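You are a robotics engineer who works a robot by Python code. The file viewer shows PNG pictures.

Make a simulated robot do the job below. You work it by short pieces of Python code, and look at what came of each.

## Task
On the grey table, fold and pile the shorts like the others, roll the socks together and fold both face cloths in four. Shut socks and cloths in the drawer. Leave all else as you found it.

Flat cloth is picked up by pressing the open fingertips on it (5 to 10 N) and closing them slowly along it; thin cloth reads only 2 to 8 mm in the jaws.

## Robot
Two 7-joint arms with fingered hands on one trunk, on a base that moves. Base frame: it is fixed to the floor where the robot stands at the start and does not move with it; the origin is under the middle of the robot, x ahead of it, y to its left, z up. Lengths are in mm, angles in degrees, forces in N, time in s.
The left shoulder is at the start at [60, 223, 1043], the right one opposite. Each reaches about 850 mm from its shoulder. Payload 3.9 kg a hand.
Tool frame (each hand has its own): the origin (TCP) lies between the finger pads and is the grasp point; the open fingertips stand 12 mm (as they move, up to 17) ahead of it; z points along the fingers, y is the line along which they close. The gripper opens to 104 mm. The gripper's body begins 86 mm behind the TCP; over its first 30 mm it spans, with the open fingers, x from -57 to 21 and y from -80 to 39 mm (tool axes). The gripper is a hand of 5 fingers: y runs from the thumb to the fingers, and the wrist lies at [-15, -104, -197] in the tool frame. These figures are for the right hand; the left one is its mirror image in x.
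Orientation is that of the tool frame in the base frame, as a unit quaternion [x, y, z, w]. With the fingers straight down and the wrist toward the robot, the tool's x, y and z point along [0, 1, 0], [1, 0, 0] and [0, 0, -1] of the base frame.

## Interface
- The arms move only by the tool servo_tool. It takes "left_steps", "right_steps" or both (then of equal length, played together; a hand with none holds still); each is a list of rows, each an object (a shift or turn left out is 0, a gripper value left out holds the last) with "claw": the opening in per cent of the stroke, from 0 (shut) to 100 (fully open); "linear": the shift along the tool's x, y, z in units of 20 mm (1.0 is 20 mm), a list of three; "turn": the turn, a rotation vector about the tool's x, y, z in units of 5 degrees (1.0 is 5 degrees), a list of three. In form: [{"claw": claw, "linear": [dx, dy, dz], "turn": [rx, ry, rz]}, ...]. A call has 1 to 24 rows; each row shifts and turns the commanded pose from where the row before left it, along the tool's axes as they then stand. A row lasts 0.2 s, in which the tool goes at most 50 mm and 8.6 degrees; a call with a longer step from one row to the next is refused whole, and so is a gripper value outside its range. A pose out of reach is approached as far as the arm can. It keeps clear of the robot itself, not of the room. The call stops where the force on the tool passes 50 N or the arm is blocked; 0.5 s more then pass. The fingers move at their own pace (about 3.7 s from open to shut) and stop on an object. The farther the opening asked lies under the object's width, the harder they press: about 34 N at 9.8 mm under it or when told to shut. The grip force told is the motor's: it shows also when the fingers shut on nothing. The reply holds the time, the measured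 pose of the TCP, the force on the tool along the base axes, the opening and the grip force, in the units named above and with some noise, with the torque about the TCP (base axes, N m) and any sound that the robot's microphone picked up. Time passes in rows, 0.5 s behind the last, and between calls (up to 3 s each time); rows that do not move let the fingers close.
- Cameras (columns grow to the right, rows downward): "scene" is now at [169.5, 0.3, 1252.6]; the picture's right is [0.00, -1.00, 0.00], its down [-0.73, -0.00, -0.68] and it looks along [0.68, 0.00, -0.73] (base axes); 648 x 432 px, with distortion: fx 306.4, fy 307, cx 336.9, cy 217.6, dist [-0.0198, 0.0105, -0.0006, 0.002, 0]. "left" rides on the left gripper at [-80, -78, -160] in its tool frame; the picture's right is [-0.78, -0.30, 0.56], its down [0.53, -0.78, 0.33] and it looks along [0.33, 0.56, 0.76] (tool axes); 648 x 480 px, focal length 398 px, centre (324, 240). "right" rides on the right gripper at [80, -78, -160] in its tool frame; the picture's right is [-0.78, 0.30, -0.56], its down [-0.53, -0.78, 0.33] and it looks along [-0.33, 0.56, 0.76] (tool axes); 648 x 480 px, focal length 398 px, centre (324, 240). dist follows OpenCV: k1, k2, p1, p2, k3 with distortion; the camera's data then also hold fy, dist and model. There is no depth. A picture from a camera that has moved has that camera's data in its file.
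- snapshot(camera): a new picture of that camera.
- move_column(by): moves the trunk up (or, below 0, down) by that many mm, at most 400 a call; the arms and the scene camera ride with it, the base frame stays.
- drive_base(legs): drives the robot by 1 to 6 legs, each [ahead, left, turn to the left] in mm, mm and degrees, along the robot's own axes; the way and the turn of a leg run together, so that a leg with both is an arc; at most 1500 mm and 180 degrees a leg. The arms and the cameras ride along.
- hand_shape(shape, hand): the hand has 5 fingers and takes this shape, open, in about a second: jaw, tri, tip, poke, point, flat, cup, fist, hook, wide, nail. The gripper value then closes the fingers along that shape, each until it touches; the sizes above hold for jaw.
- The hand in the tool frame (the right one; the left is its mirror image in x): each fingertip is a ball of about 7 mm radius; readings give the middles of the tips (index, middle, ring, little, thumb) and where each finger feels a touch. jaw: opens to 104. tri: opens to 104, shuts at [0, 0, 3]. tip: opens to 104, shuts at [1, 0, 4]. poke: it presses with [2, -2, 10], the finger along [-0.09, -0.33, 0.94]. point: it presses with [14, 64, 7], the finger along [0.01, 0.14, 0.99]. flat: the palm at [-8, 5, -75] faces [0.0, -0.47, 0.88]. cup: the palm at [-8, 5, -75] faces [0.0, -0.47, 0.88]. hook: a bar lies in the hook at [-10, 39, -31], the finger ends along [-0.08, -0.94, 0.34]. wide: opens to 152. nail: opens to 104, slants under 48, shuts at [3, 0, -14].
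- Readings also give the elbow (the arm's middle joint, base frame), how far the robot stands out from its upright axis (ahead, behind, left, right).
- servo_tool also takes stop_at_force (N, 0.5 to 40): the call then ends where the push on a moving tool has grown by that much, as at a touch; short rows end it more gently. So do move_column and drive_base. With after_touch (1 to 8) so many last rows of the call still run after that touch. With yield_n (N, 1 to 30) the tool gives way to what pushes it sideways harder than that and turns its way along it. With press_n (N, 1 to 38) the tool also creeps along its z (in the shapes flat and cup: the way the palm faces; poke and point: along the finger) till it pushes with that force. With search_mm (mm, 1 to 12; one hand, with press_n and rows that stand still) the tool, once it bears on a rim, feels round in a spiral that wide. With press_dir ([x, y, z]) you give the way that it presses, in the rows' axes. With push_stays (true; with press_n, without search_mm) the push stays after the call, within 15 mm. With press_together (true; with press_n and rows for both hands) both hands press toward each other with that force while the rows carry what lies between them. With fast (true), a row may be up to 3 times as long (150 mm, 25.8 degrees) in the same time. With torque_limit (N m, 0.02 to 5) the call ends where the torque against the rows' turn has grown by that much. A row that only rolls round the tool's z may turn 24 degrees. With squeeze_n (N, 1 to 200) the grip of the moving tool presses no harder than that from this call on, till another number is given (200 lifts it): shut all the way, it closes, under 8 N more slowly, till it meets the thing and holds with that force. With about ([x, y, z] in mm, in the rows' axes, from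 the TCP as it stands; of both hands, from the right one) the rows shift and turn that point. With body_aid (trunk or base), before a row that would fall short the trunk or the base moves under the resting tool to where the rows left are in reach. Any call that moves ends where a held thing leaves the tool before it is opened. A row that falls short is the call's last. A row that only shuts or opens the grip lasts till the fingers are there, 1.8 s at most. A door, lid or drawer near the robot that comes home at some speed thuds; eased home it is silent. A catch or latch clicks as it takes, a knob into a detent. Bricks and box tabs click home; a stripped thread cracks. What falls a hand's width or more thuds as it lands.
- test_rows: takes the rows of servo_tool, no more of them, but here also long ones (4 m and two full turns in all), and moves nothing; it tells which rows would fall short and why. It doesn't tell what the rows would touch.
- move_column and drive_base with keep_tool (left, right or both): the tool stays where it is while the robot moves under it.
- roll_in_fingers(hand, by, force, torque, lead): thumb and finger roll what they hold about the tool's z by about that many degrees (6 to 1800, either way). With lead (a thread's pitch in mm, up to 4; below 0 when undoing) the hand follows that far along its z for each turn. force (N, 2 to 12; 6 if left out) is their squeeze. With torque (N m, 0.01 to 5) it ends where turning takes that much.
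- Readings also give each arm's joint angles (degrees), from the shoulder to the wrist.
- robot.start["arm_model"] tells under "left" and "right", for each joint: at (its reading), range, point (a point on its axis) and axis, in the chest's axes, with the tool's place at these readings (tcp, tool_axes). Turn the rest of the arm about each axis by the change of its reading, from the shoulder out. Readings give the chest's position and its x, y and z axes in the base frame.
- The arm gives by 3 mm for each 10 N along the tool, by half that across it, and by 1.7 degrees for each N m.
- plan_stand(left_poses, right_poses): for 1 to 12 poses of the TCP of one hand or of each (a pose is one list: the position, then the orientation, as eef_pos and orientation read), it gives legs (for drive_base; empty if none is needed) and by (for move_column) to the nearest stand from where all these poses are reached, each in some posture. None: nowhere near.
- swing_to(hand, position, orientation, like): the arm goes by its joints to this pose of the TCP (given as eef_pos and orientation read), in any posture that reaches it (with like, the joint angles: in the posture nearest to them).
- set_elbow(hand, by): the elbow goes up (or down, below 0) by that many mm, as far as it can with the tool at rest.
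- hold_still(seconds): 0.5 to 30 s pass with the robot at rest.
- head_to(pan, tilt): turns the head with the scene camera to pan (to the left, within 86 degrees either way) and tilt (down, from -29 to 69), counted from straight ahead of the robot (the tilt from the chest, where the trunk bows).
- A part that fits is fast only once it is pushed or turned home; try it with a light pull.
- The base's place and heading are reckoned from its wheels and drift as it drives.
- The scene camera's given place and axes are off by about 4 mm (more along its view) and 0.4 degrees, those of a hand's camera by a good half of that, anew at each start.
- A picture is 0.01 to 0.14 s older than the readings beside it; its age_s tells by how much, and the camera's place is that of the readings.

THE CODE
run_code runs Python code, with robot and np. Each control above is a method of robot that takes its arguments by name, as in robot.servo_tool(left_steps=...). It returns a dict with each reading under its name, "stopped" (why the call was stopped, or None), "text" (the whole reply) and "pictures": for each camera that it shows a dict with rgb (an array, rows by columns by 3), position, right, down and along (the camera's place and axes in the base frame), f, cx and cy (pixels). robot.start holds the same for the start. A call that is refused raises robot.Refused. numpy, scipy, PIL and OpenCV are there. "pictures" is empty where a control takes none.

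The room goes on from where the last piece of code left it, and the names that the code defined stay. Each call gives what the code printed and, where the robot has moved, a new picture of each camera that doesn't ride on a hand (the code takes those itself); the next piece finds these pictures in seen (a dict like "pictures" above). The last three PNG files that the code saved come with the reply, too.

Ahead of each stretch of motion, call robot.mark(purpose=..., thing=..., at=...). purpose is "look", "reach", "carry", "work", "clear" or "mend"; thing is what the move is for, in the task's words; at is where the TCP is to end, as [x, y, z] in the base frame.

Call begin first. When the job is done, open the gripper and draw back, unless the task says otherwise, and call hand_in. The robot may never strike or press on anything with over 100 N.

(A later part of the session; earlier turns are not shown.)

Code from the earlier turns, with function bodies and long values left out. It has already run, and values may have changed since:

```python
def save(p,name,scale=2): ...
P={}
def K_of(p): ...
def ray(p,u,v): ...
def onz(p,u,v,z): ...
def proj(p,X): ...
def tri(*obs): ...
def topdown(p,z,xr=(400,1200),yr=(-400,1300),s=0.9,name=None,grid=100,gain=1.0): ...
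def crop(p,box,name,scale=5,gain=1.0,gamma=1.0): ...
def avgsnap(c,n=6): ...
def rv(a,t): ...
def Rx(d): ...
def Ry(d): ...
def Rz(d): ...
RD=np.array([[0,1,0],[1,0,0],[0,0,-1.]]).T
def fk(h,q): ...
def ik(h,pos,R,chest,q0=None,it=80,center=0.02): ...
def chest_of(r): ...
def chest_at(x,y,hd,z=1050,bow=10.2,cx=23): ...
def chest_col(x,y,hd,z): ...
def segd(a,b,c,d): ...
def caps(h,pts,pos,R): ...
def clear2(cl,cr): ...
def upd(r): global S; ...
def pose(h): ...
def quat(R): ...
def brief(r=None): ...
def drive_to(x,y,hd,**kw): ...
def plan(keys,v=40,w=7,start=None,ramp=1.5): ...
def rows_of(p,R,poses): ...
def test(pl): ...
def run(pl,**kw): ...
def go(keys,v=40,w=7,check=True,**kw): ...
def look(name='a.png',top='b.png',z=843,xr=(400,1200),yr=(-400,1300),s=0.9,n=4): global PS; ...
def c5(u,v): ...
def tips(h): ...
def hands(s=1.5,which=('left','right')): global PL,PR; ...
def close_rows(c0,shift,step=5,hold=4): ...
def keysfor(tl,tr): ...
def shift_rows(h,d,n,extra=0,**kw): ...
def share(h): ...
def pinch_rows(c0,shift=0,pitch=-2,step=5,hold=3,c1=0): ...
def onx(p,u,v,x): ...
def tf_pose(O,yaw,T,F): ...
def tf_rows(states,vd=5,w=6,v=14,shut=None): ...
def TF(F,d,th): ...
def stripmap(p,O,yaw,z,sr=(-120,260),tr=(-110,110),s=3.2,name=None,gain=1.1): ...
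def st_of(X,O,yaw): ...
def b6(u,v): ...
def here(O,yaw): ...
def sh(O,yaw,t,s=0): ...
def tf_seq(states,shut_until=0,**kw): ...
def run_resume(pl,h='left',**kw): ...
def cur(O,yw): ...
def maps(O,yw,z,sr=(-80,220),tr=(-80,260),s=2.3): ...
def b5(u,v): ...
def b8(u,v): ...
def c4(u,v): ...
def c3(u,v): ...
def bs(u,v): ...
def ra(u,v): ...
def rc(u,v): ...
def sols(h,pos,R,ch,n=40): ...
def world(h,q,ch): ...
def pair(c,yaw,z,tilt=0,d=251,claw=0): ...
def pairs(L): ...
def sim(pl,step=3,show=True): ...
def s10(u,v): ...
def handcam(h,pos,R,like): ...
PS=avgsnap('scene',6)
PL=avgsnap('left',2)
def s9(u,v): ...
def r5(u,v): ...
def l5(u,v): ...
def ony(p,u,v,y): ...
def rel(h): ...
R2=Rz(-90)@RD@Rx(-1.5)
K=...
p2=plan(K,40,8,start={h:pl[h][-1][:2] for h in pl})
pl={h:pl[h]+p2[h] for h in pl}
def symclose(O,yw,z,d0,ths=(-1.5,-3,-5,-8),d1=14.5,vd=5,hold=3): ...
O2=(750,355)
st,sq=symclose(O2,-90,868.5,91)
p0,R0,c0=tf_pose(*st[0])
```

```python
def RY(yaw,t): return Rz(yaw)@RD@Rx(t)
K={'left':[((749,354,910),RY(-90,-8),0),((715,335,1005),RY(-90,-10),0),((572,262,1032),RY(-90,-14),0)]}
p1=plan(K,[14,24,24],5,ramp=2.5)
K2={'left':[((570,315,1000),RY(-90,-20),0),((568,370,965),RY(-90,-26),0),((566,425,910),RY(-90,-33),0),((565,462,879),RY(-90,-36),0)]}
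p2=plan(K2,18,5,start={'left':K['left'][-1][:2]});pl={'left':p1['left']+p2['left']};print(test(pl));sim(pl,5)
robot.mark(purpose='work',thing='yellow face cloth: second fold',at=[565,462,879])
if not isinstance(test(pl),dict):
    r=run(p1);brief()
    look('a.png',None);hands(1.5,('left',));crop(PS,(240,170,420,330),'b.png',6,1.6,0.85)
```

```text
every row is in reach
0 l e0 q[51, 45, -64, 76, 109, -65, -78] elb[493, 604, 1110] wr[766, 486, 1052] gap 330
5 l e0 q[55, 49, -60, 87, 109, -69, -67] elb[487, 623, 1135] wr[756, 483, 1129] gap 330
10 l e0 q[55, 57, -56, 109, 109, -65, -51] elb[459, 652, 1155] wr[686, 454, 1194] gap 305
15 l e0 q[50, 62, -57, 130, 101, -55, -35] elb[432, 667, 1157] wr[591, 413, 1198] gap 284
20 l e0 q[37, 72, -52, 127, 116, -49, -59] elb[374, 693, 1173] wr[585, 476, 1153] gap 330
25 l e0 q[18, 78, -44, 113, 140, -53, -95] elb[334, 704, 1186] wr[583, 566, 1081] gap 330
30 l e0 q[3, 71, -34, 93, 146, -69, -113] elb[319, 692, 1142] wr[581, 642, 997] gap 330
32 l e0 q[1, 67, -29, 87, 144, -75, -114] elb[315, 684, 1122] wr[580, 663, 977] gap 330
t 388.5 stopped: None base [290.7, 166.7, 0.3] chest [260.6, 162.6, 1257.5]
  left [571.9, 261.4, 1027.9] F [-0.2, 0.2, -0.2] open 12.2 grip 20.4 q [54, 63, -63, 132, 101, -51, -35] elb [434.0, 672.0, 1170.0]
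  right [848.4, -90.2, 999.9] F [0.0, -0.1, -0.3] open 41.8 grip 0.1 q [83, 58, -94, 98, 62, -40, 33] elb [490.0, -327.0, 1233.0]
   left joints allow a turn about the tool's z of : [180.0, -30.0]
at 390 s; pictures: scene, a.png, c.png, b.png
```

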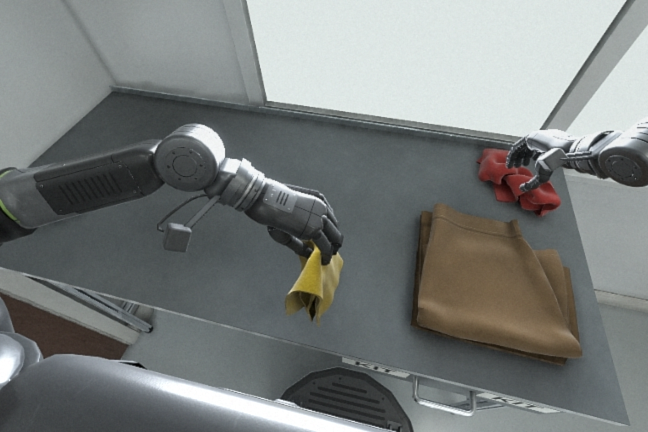

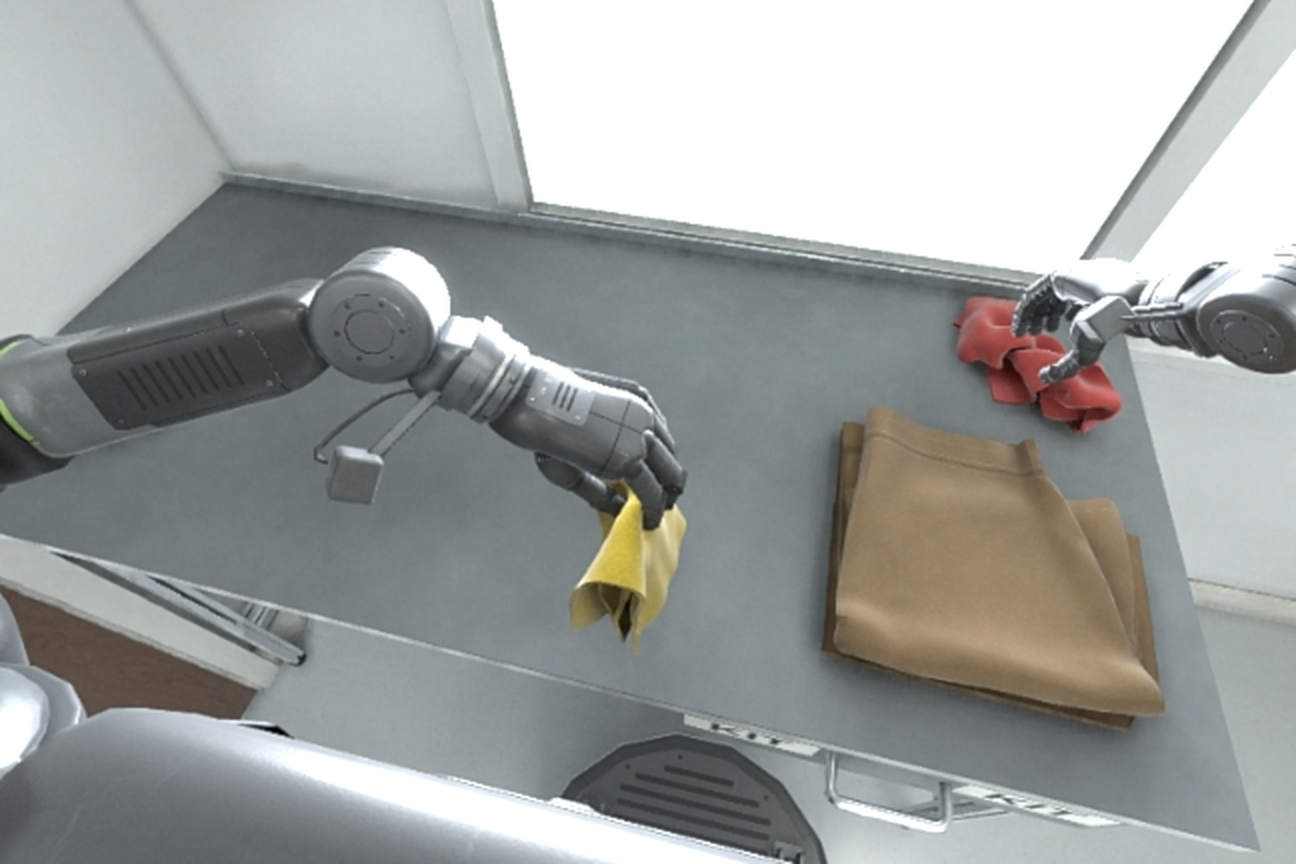

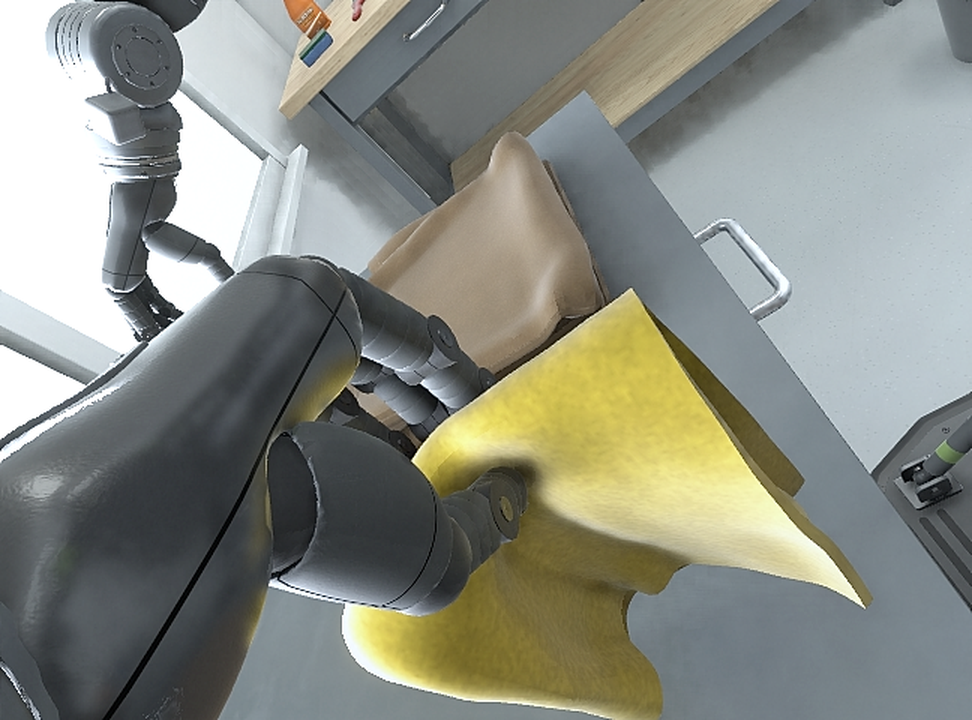

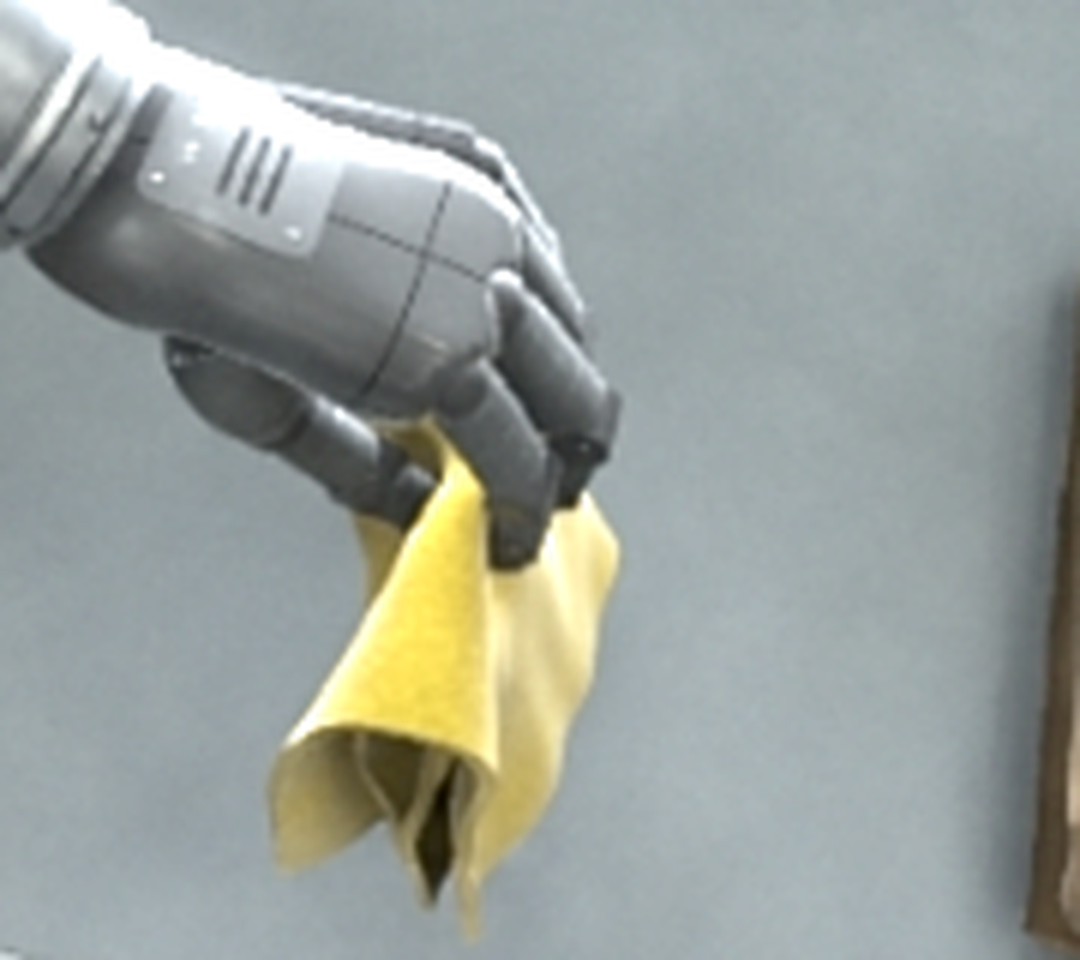

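```python
K={'left':[((575,360,1032),RY(-90,6),0),((578,478,1028),RY(-90,26),0)]}
p1=plan(K,24,6,ramp=2.5)
K2={'left':[((577,425,998),RY(-90,33),0),((576,370,958),RY(-90,40),0),((575,322,908),RY(-90,46),0),((575,290,884),RY(-90,50),0)]}
p2=plan(K2,18,5,start={'left':K['left'][-1][:2]});pl={'left':p1['left']+p2['left']};t=test(pl);print(t);sim(pl,4)
if not isinstance(t,dict):
    robot.mark(purpose='work',thing='yellow face cloth: second fold',at=[575,290,884])
    r=run(p1);brief()
    PS=avgsnap('scene',3);hands(1.5,('left',));crop(PS,(130,150,310,310),'b.png',6,1.6,0.85)
```

```text
every row is in reach
0 l e0 q[55, 64, -63, 131, 101, -52, -35] elb[433, 672, 1171] wr[587, 412, 1197] gap 287
4 l e0 q[61, 69, -62, 131, 101, -68, -34] elb[417, 686, 1202] wr[590, 440, 1235] gap 330
8 l e0 q[65, 75, -64, 129, 97, -81, -38] elb[392, 698, 1223] wr[592, 471, 1251] gap 330
12 l e0 q[67, 76, -66, 129, 93, -86, -39] elb[388, 700, 1227] wr[593, 478, 1249] gap 330
16 l e0 q[68, 60, -75, 131, 80, -91, -21] elb[464, 661, 1196] wr[592, 387, 1212] gap 330
20 l e0 q[69, 45, -87, 127, 71, -94, -8] elb[528, 603, 1172] wr[591, 306, 1164] gap 294
24 l e0 q[69, 30, -97, 117, 66, -94, 0] elb[571, 533, 1151] wr[590, 233, 1107] gap 230
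26 l e0 q[70, 24, -100, 113, 66, -94, 2] elb[583, 504, 1148] wr[590, 206, 1091] gap 209
t 392.9 stopped: None base [290.7, 166.7, 0.3] chest [260.4, 163.1, 1257.5]
  left [577.0, 478.3, 1027.4] F [0.2, -1.5, -1.1] open 10.4 grip 20.1 q [64, 77, -62, 129, 94, -86, -40] elb [380.0, 702.0, 1226.0]
  right [848.2, -89.9, 1000.1] F [0.1, 0.0, -0.3] open 41.8 grip 0.1 q [83, 58, -94, 98, 62, -40, 33] elb [490.0, -327.0, 1232.0]
   left joints allow a turn about the tool's z of : [180.0, -40.0]
at 393 s; pictures: scene, c.png, b.png
```

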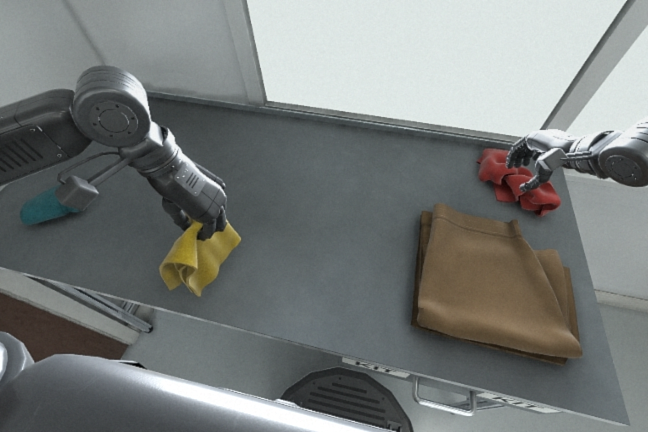

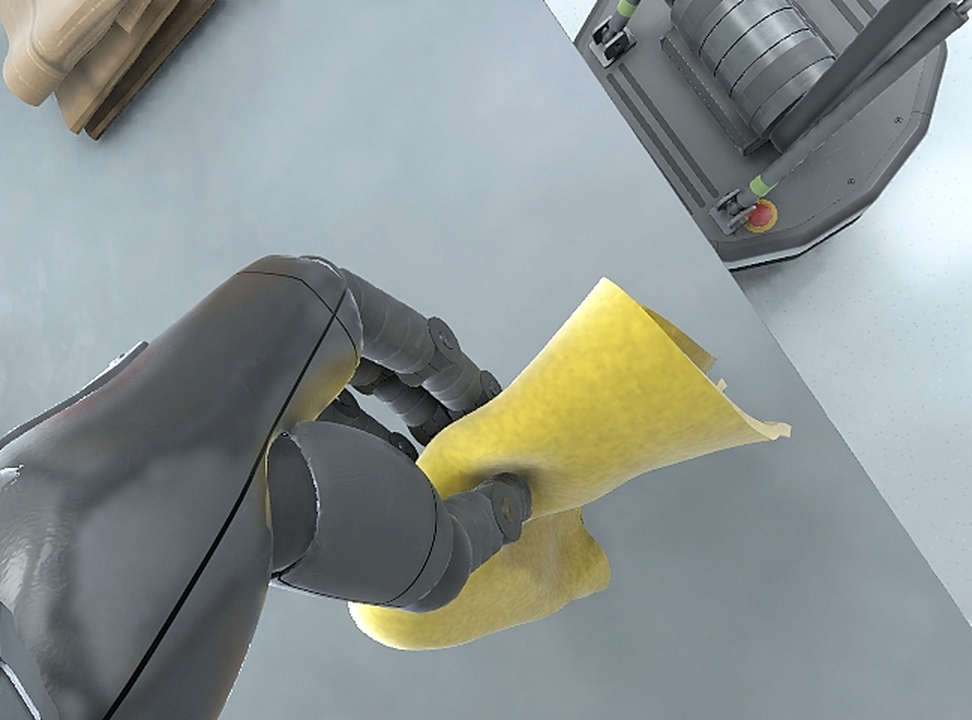

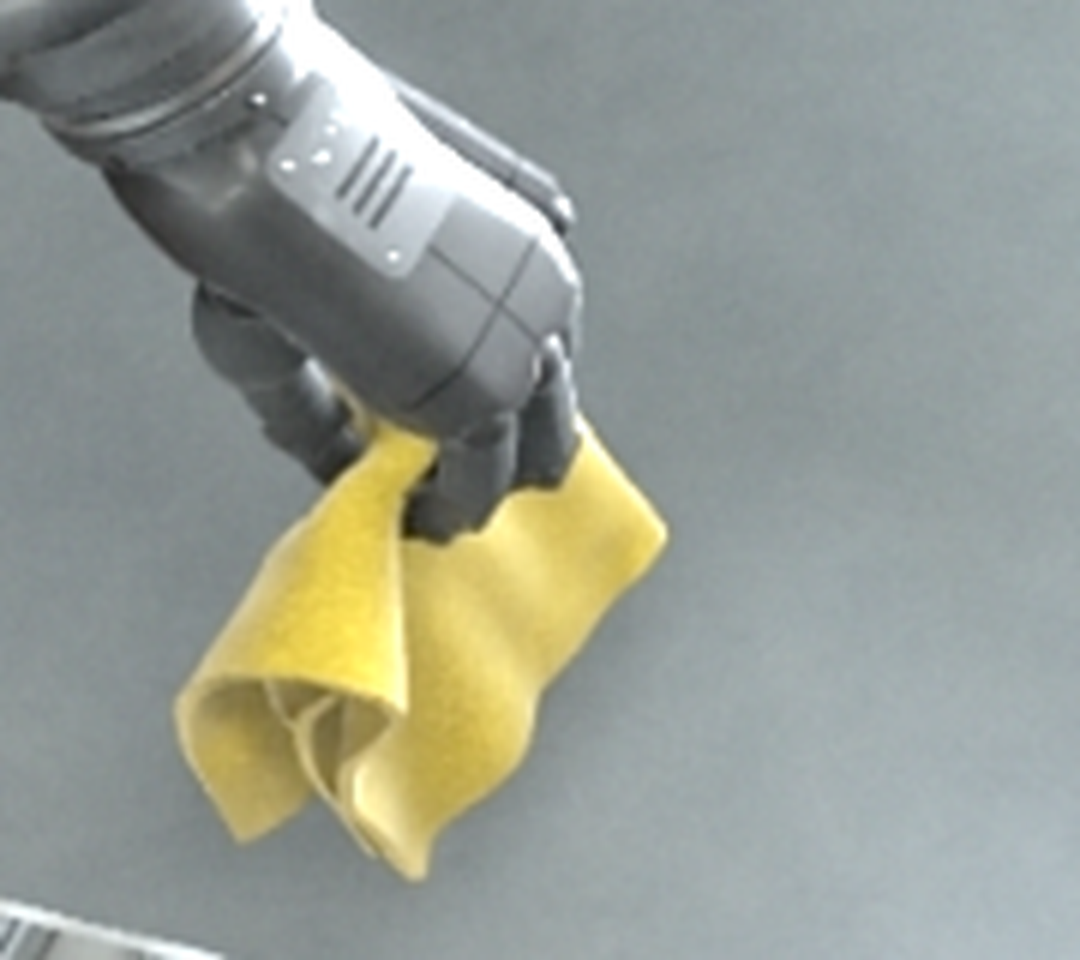

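```python
p,R=pose('left')
def along_ray(pic,u,v,zs): return [onz(pic,u,v,z) for z in zs]
for nm,uv in (('lead far',(665,535)),('lead mid',(535,700)),('lead mid2',(525,760)),('lead near',(420,880)),('trail near',(245,840))):
    print(nm,[(X.round().astype(int).tolist(),round(np.linalg.norm(X-p))) for X in along_ray(PS,130+uv[0]/6-0.4,150+uv[1]/6-0.4,(885,900,915,930,945))])
print(tri((PL,790/1.5,432/1.5),(PS,130+245/6-.4,150+840/6-.4)),tri((PL,716/1.5,360/1.5),(PS,130+420/6-.4,150+880/6-.4)))
```

```text
lead far [([642, 457, 885], 158), ([634, 450, 900], 142), ([627, 443, 915], 128), ([619, 436, 930], 114), ([611, 428, 945], 102)]
lead mid [([570, 476, 885], 143), ([565, 468, 900], 128), ([559, 460, 915], 115), ([553, 452, 930], 104), ([548, 445, 945], 94)]
lead mid2 [([549, 470, 885], 145), ([544, 462, 900], 133), ([539, 454, 915], 121), ([534, 447, 930], 111), ([528, 439, 945], 103)]
lead near [([503, 485, 885], 161), ([499, 477, 900], 149), ([495, 469, 915], 139), ([491, 461, 930], 131), ([487, 453, 945], 125)]
trail near [([503, 548, 885], 175), ([499, 538, 900], 161), ([495, 529, 915], 148), ([491, 519, 930], 136), ([487, 509, 945], 126)]
(array([495.8, 530. , 912.6]), [0.2, 0.2]) (array([505.2, 487.9, 879.2]), [0.7, 0.7])
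at 393 s; pictures: none, as the robot has not moved
```

```python
K2={'left':[((578,430,1003),RY(-90,27),0),((578,350,968),RY(-90,32),0),((578,292,916),RY(-90,42),0),((578,258,885),RY(-90,50),0)]}
r=go(K2,18,5);brief()
look(None,'b.png',862,(440,760),(130,520),3);hands(1.5,('left',));crop(PS,(200,190,380,340),'a.png',6,1.6,0.85)
```

```text
t 397.9 stopped: None base [290.7, 166.7, 0.3] chest [261.2, 161.3, 1256.6]
  left [578.3, 259.4, 884.4] F [0.8, -1.5, -0.8] open 9.7 grip 19.5 q [64, 20, -94, 109, 63, -100, 1] elb [581.0, 478.0, 1117.0]
  right [848.5, -91.1, 999.7] F [-0.1, -0.1, -0.1] open 41.8 grip 0.0 q [83, 58, -94, 98, 62, -40, 33] elb [490.0, -327.0, 1232.0]
   left joints allow a turn about the tool's z of : [120.0, -120.0]
at 398 s; pictures: scene, b.png, c.png, a.png
```

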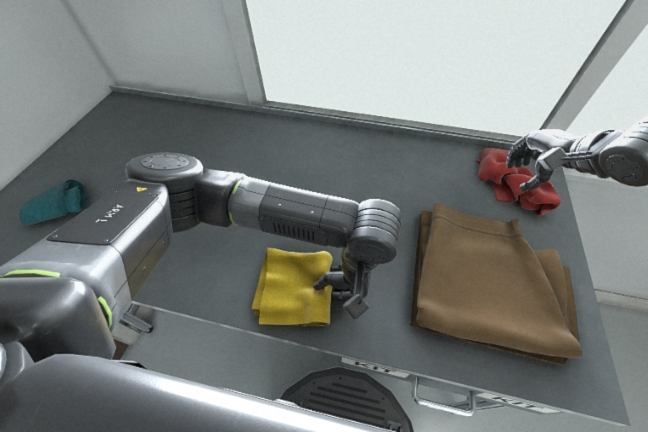

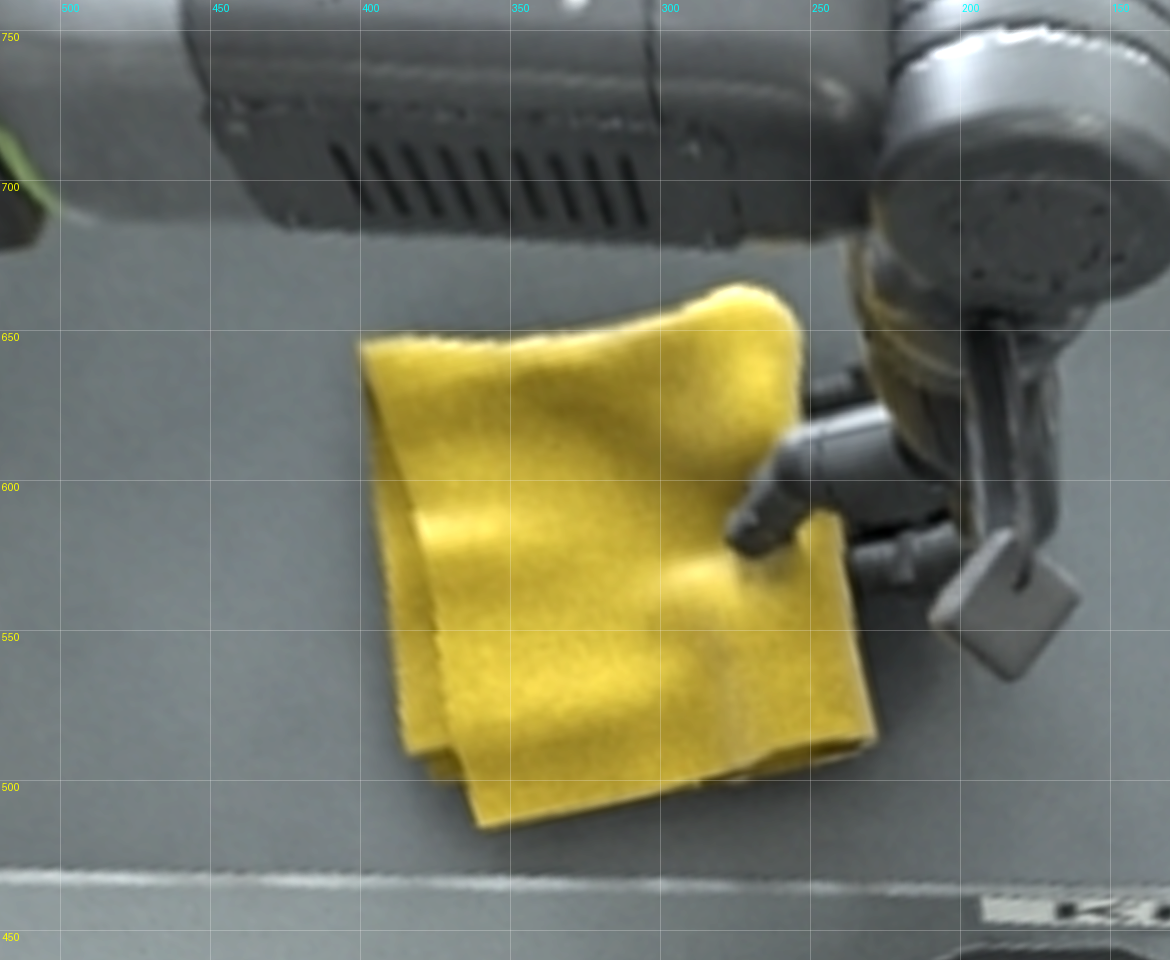

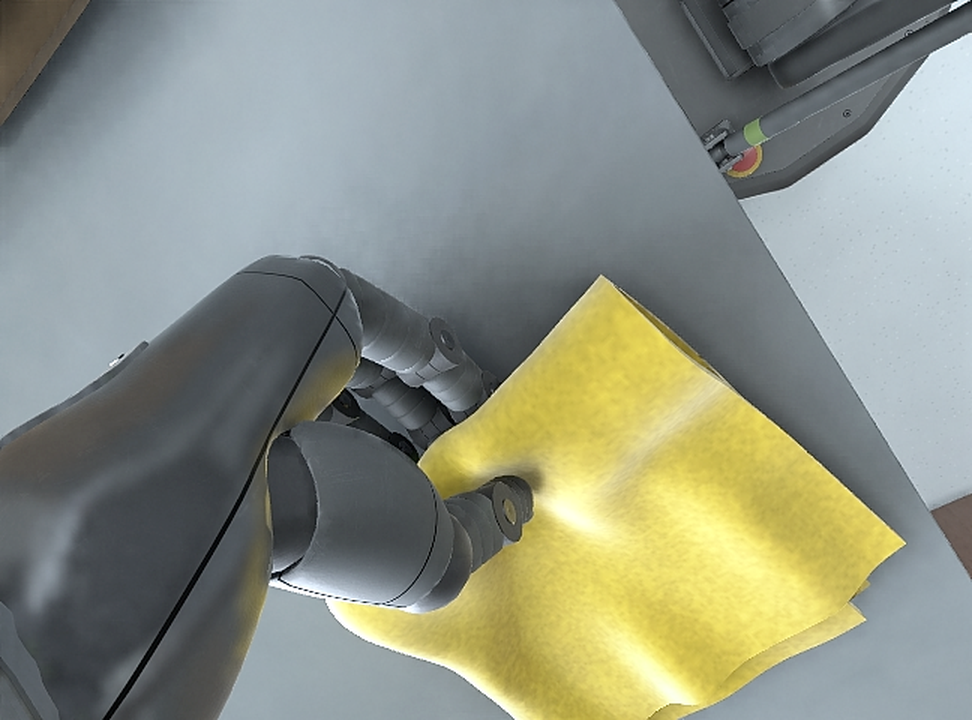

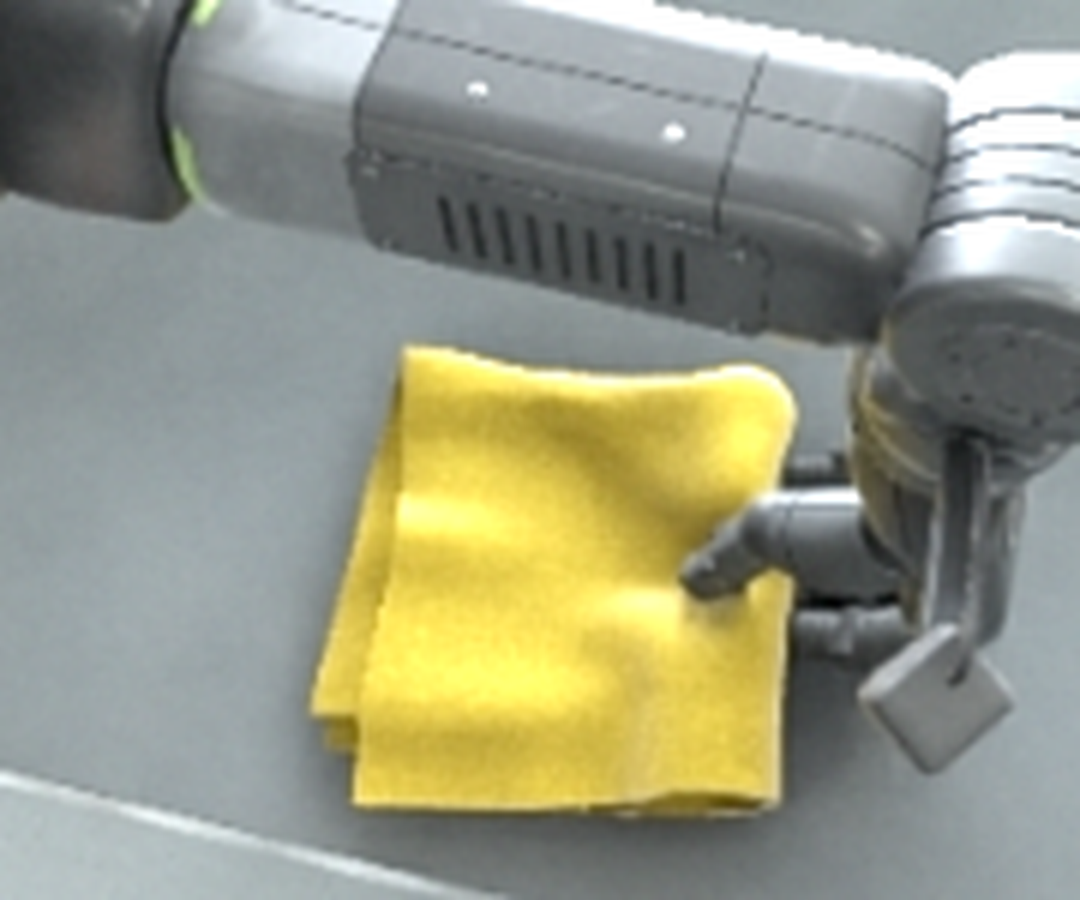

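```python
p,R=pose('left');O=tuple(p[:2]);print(here(O,-90))
sq=tf_seq([(O,-90,*TF((3.5,874),21,50)),(O,-90,(-12,903),(20,873)),(O,-90,(14,912),(58,874))],0,v=11,w=6,vd=6)
p2=plan({'left':[((600,205,950),RY(-80,20),42),((700,260,985),RY(-45,5),42)]},35,8,start={'left':sq[-1][:2]})
pl={'left':sq+p2['left']};t=test(pl);print(t,len(pl['left']))
robot.mark(purpose='clear',thing='yellow face cloth',at=[700,260,985])
if not isinstance(t,dict):
    r=run_resume(pl);brief()
    look(None,'b.png',862,(440,760),(130,520),3);hands(1.5,('left',));crop(PS,(220,220,380,350),'a.png',7,1.5,0.85)
```

```text
(array([ -5.6,  -2. , 888.7]), array([  6.1,   1.9, 872. ]))
every row is in reach 16
t 401.7 stopped: None base [290.7, 166.7, 0.3] chest [261.2, 162.0, 1256.6]
  left [700.2, 259.8, 984.8] F [0.0, -0.9, -0.2] open 40.0 grip 0.1 q [58, 43, -64, 118, 59, -73, 22] elb [515.0, 598.0, 1131.0]
  right [848.5, -90.8, 999.7] F [0.0, 0.1, -0.4] open 41.8 grip 0.1 q [83, 58, -94, 98, 62, -40, 33] elb [490.0, -327.0, 1232.0]
   left joints allow a turn about the tool's z of : [190.0, -140.0]
at 402 s; pictures: scene, b.png, c.png, a.png
```

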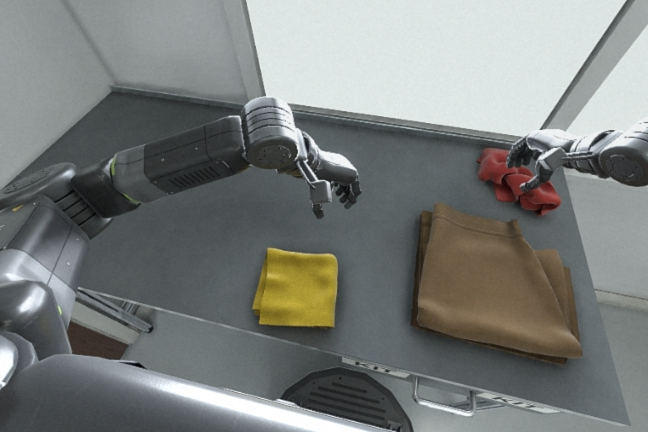

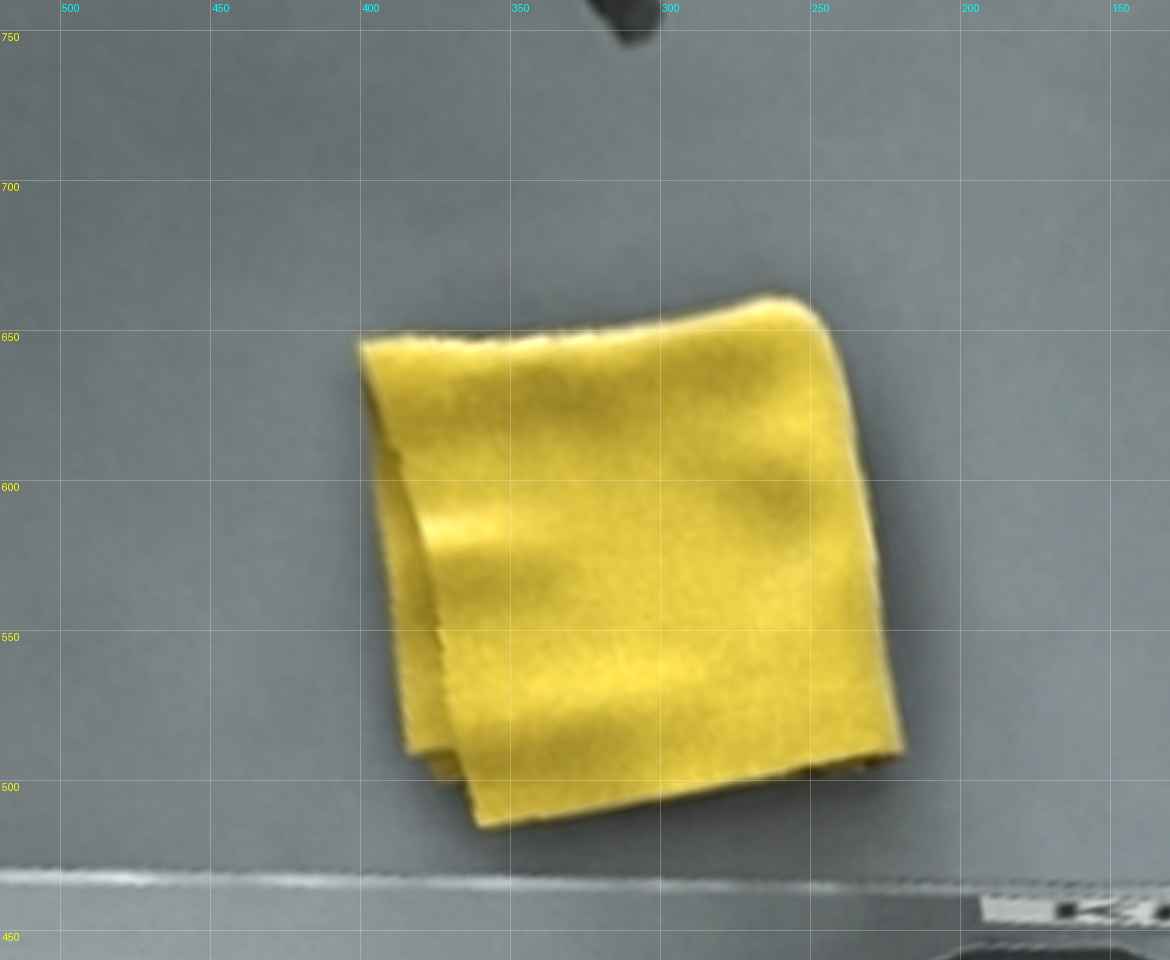

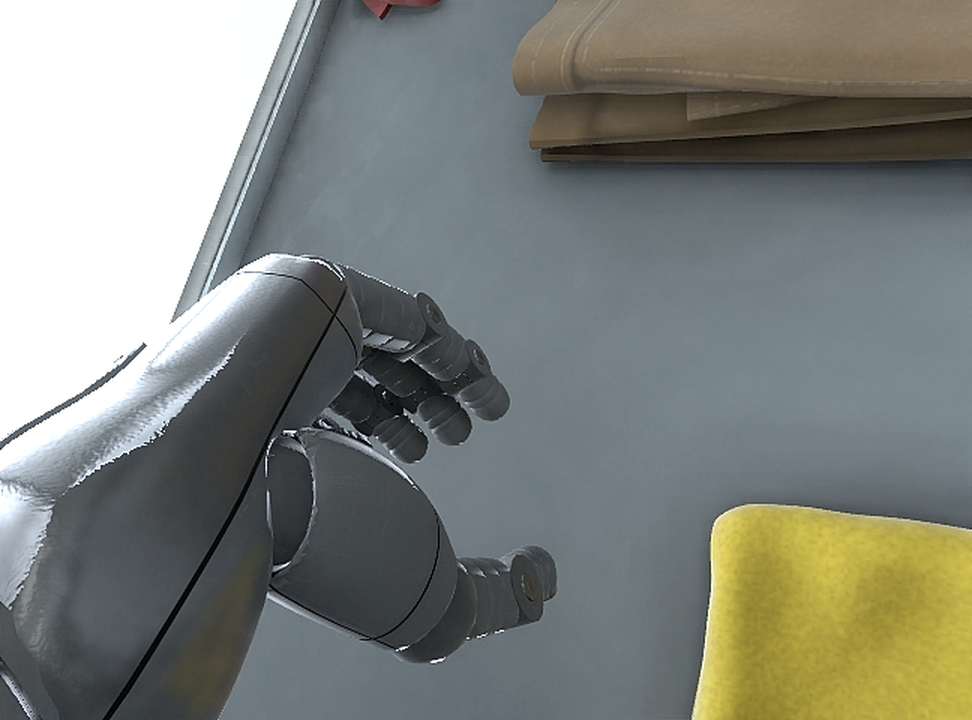

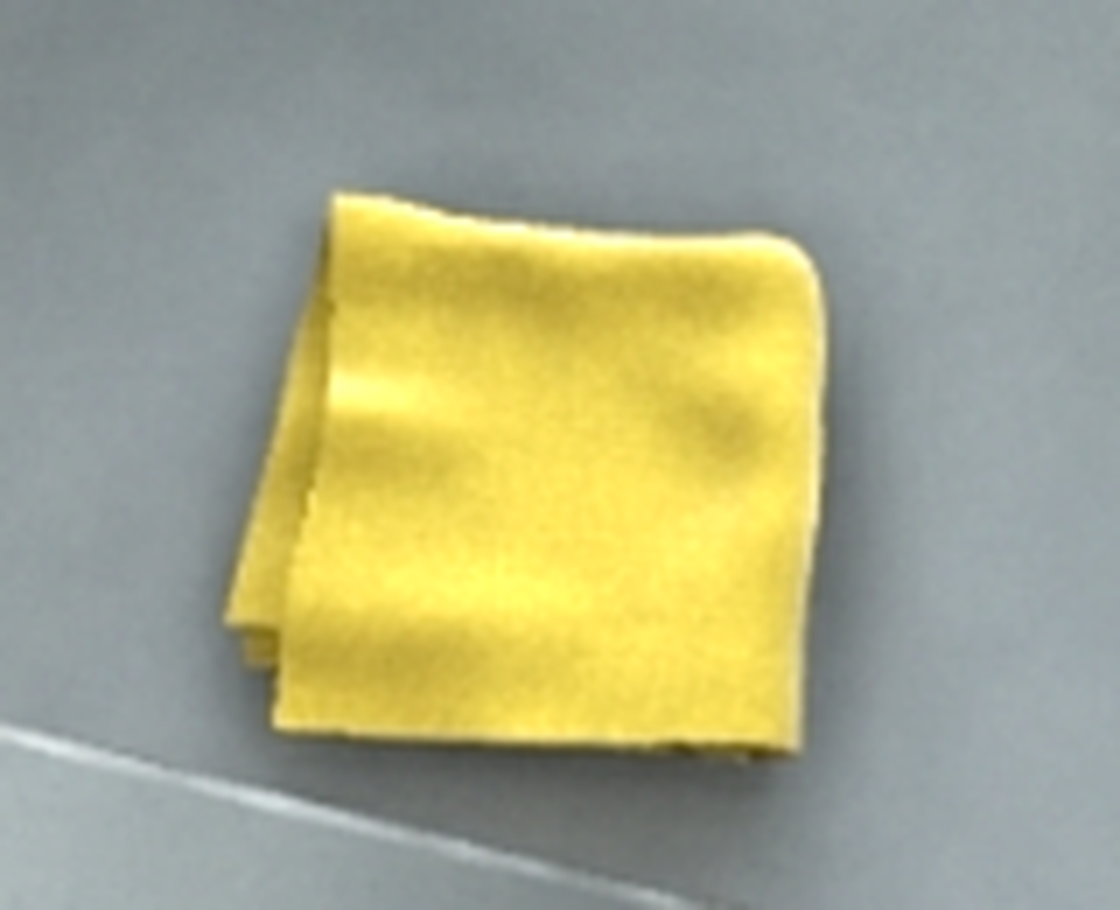

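```python
PR=avgsnap('right',4)
def cc(p,X,r,s,g=1.6):
    uv=proj(p,np.array([X],float))[0].round().astype(int);box=(max(0,uv[0]-r),max(0,uv[1]-r),min(648,uv[0]+r),min(p['rgb'].shape[0],uv[1]+r));print(box,np.round(p['position']))
    return crop(p,box,'_t.jpg',s,g,0.8)
cc(P['r5'],(940,-150,875),105,5).save('a.png')
cc(PR,(920,-140,875),130,4).save('c.png')
cc(P['r4'],(940,-150,875),90,6).save('b.png')
```

```text
(np.int64(232), np.int64(158), np.int64(442), np.int64(368)) [ 640.  -46. 1191.]
(np.int64(181), np.int64(219), np.int64(441), np.int64(479)) [ 729.  -49. 1148.]
(np.int64(192), np.int64(72), np.int64(372), np.int64(252)) [ 587. -141. 1149.]
at 402 s; pictures: a.png, c.png, b.png
```

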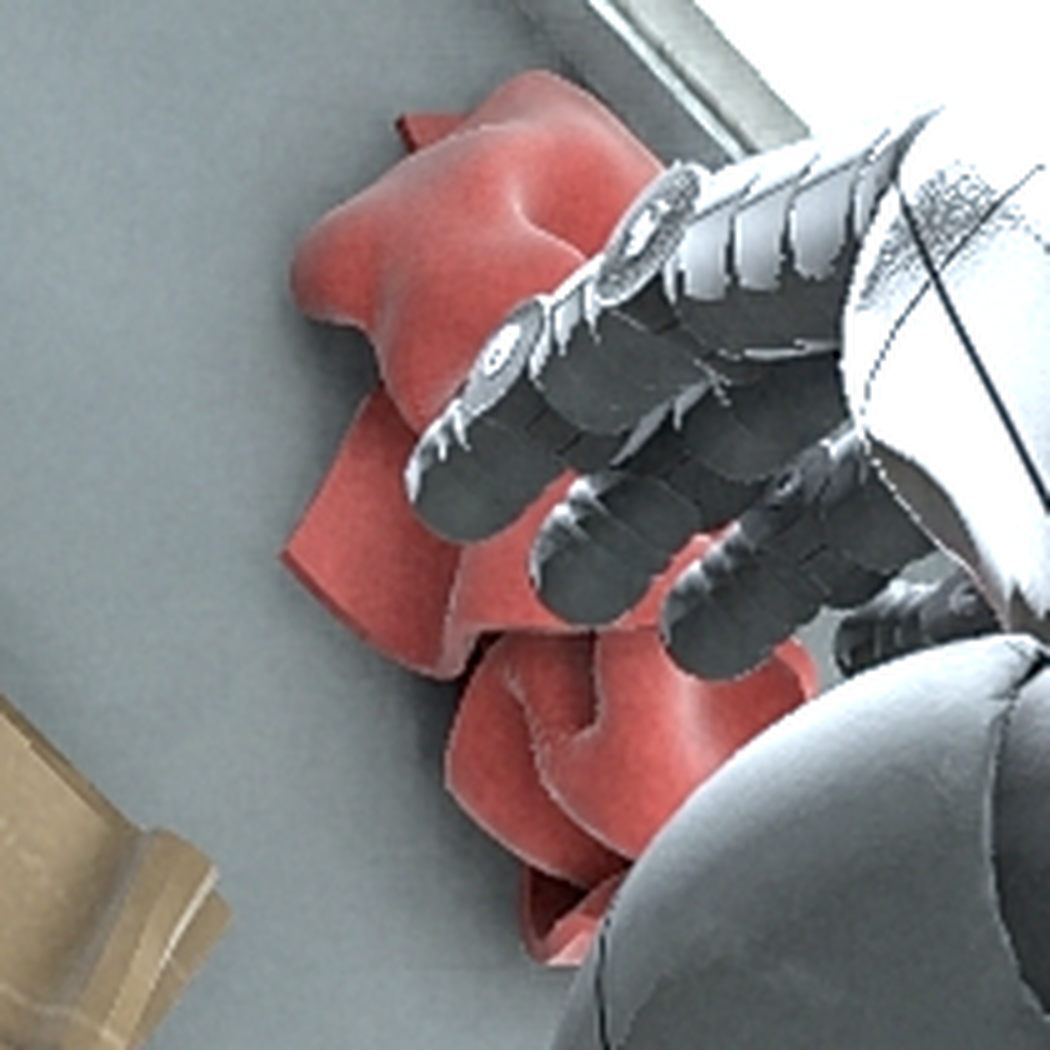

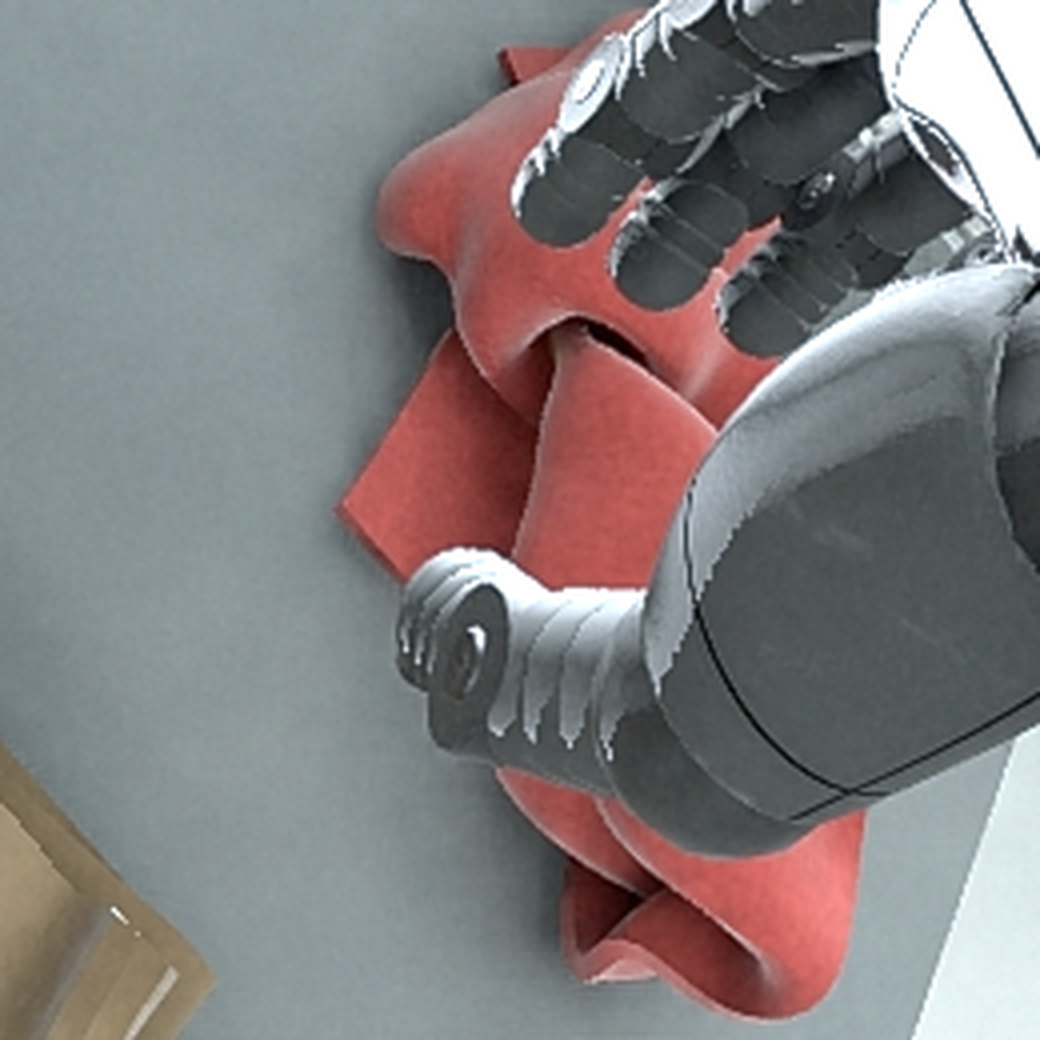

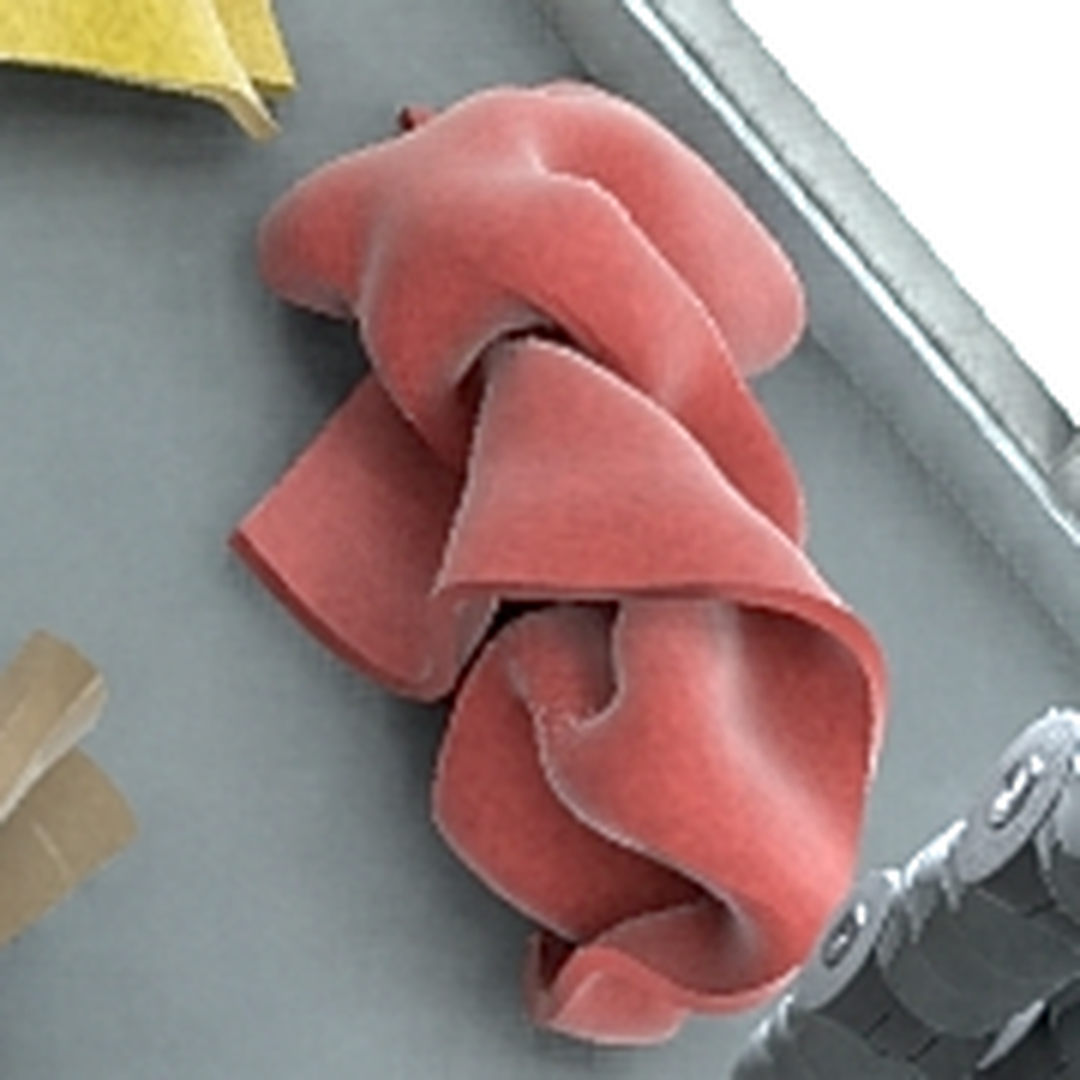

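```python
A4=P['r4'];A5=P['r5'];S4=P['s4']
def b6(u,v): return 192+u/6-0.42,72+v/6-0.42
def a5(u,v): return 232+u/5-0.4,158+v/5-0.4
def c4_(u,v): return 181+u/4-0.38,219+v/4-0.38
def T(*a):
    X,e=tri(*a);return X.round().astype(int).tolist(),e
print('B tip',T((A4,*b6(438,590)),(S4,*bs(1117,492)),(A5,*a5(455,620))))
print('A',T((A4,*b6(232,540)),(S4,*bs(953,520)),(A5,*a5(282,555)),(PR,*c4_(337,510))))
print('wall foot',T((A4,*b6(432,698)),(S4,*bs(1100,527)),(A5,*a5(445,677))))
print('flap far',T((A4,*b6(520,340)),(S4,*bs(1030,322)),(PR,*c4_(575,328))))
print('lump dimple',T((A4,*b6(575,725)),(S4,*bs(1245,497)),(A5,*a5(570,740))))
print('bulge',T((A4,*b6(378,372)),(A5,*a5(383,388)),(PR,*c4_(456,328))))
# B's right hem: match by height
for z in (885,895,905,915):
    a=[onz(A4,*b6(*uv),z) for uv in ((520,585),(600,587),(700,588),(790,598),(860,635))]
    b=[onz(S4,*bs(*uv),z) for uv in ((1170,462),(1220,428),(1270,392),(1320,362))]
    c=[onz(A5,*a5(*uv),z) for uv in ((520,625),(600,626))]
    print(z,[p[:2].round().astype(int).tolist() for p in a],'|',[p[:2].round().astype(int).tolist() for p in b],'|',[p[:2].round().astype(int).tolist() for p in c])
crop(S4,(470,140,570,222),'a.png',12,1.6,0.8)
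```

```text
B tip ([892, -143, 889], [0.6, 2.4, 1.9])
A ([904, -113, 852], [1.2, 1.9, 0.7, 0.3])
wall foot ([907, -156, 857], [1.7, 2.7, 1.8])
flap far ([950, -120, 894], [0.9, 1.2, 1.7])
lump dimple ([885, -173, 898], [0.7, 0.7, 0.1])
bulge ([951, -106, 864], [1.5, 0.7, 1.2])
885 [[915, -152], [931, -162], [953, -175], [973, -190], [983, -205]] | [[908, -162], [925, -178], [944, -196], [960, -213]] | [[909, -157], [925, -173]]
895 [[902, -151], [918, -161], [939, -174], [958, -188], [968, -203]] | [[898, -156], [915, -172], [934, -189], [950, -206]] | [[900, -153], [916, -168]]
905 [[890, -151], [905, -160], [925, -173], [944, -186], [953, -201]] | [[889, -150], [905, -166], [923, -183], [939, -199]] | [[892, -149], [907, -164]]
915 [[877, -151], [892, -160], [912, -172], [929, -184], [938, -198]] | [[879, -144], [895, -160], [913, -176], [928, -192]] | [[883, -146], [897, -160]]
at 402 s; pictures: a.png
```

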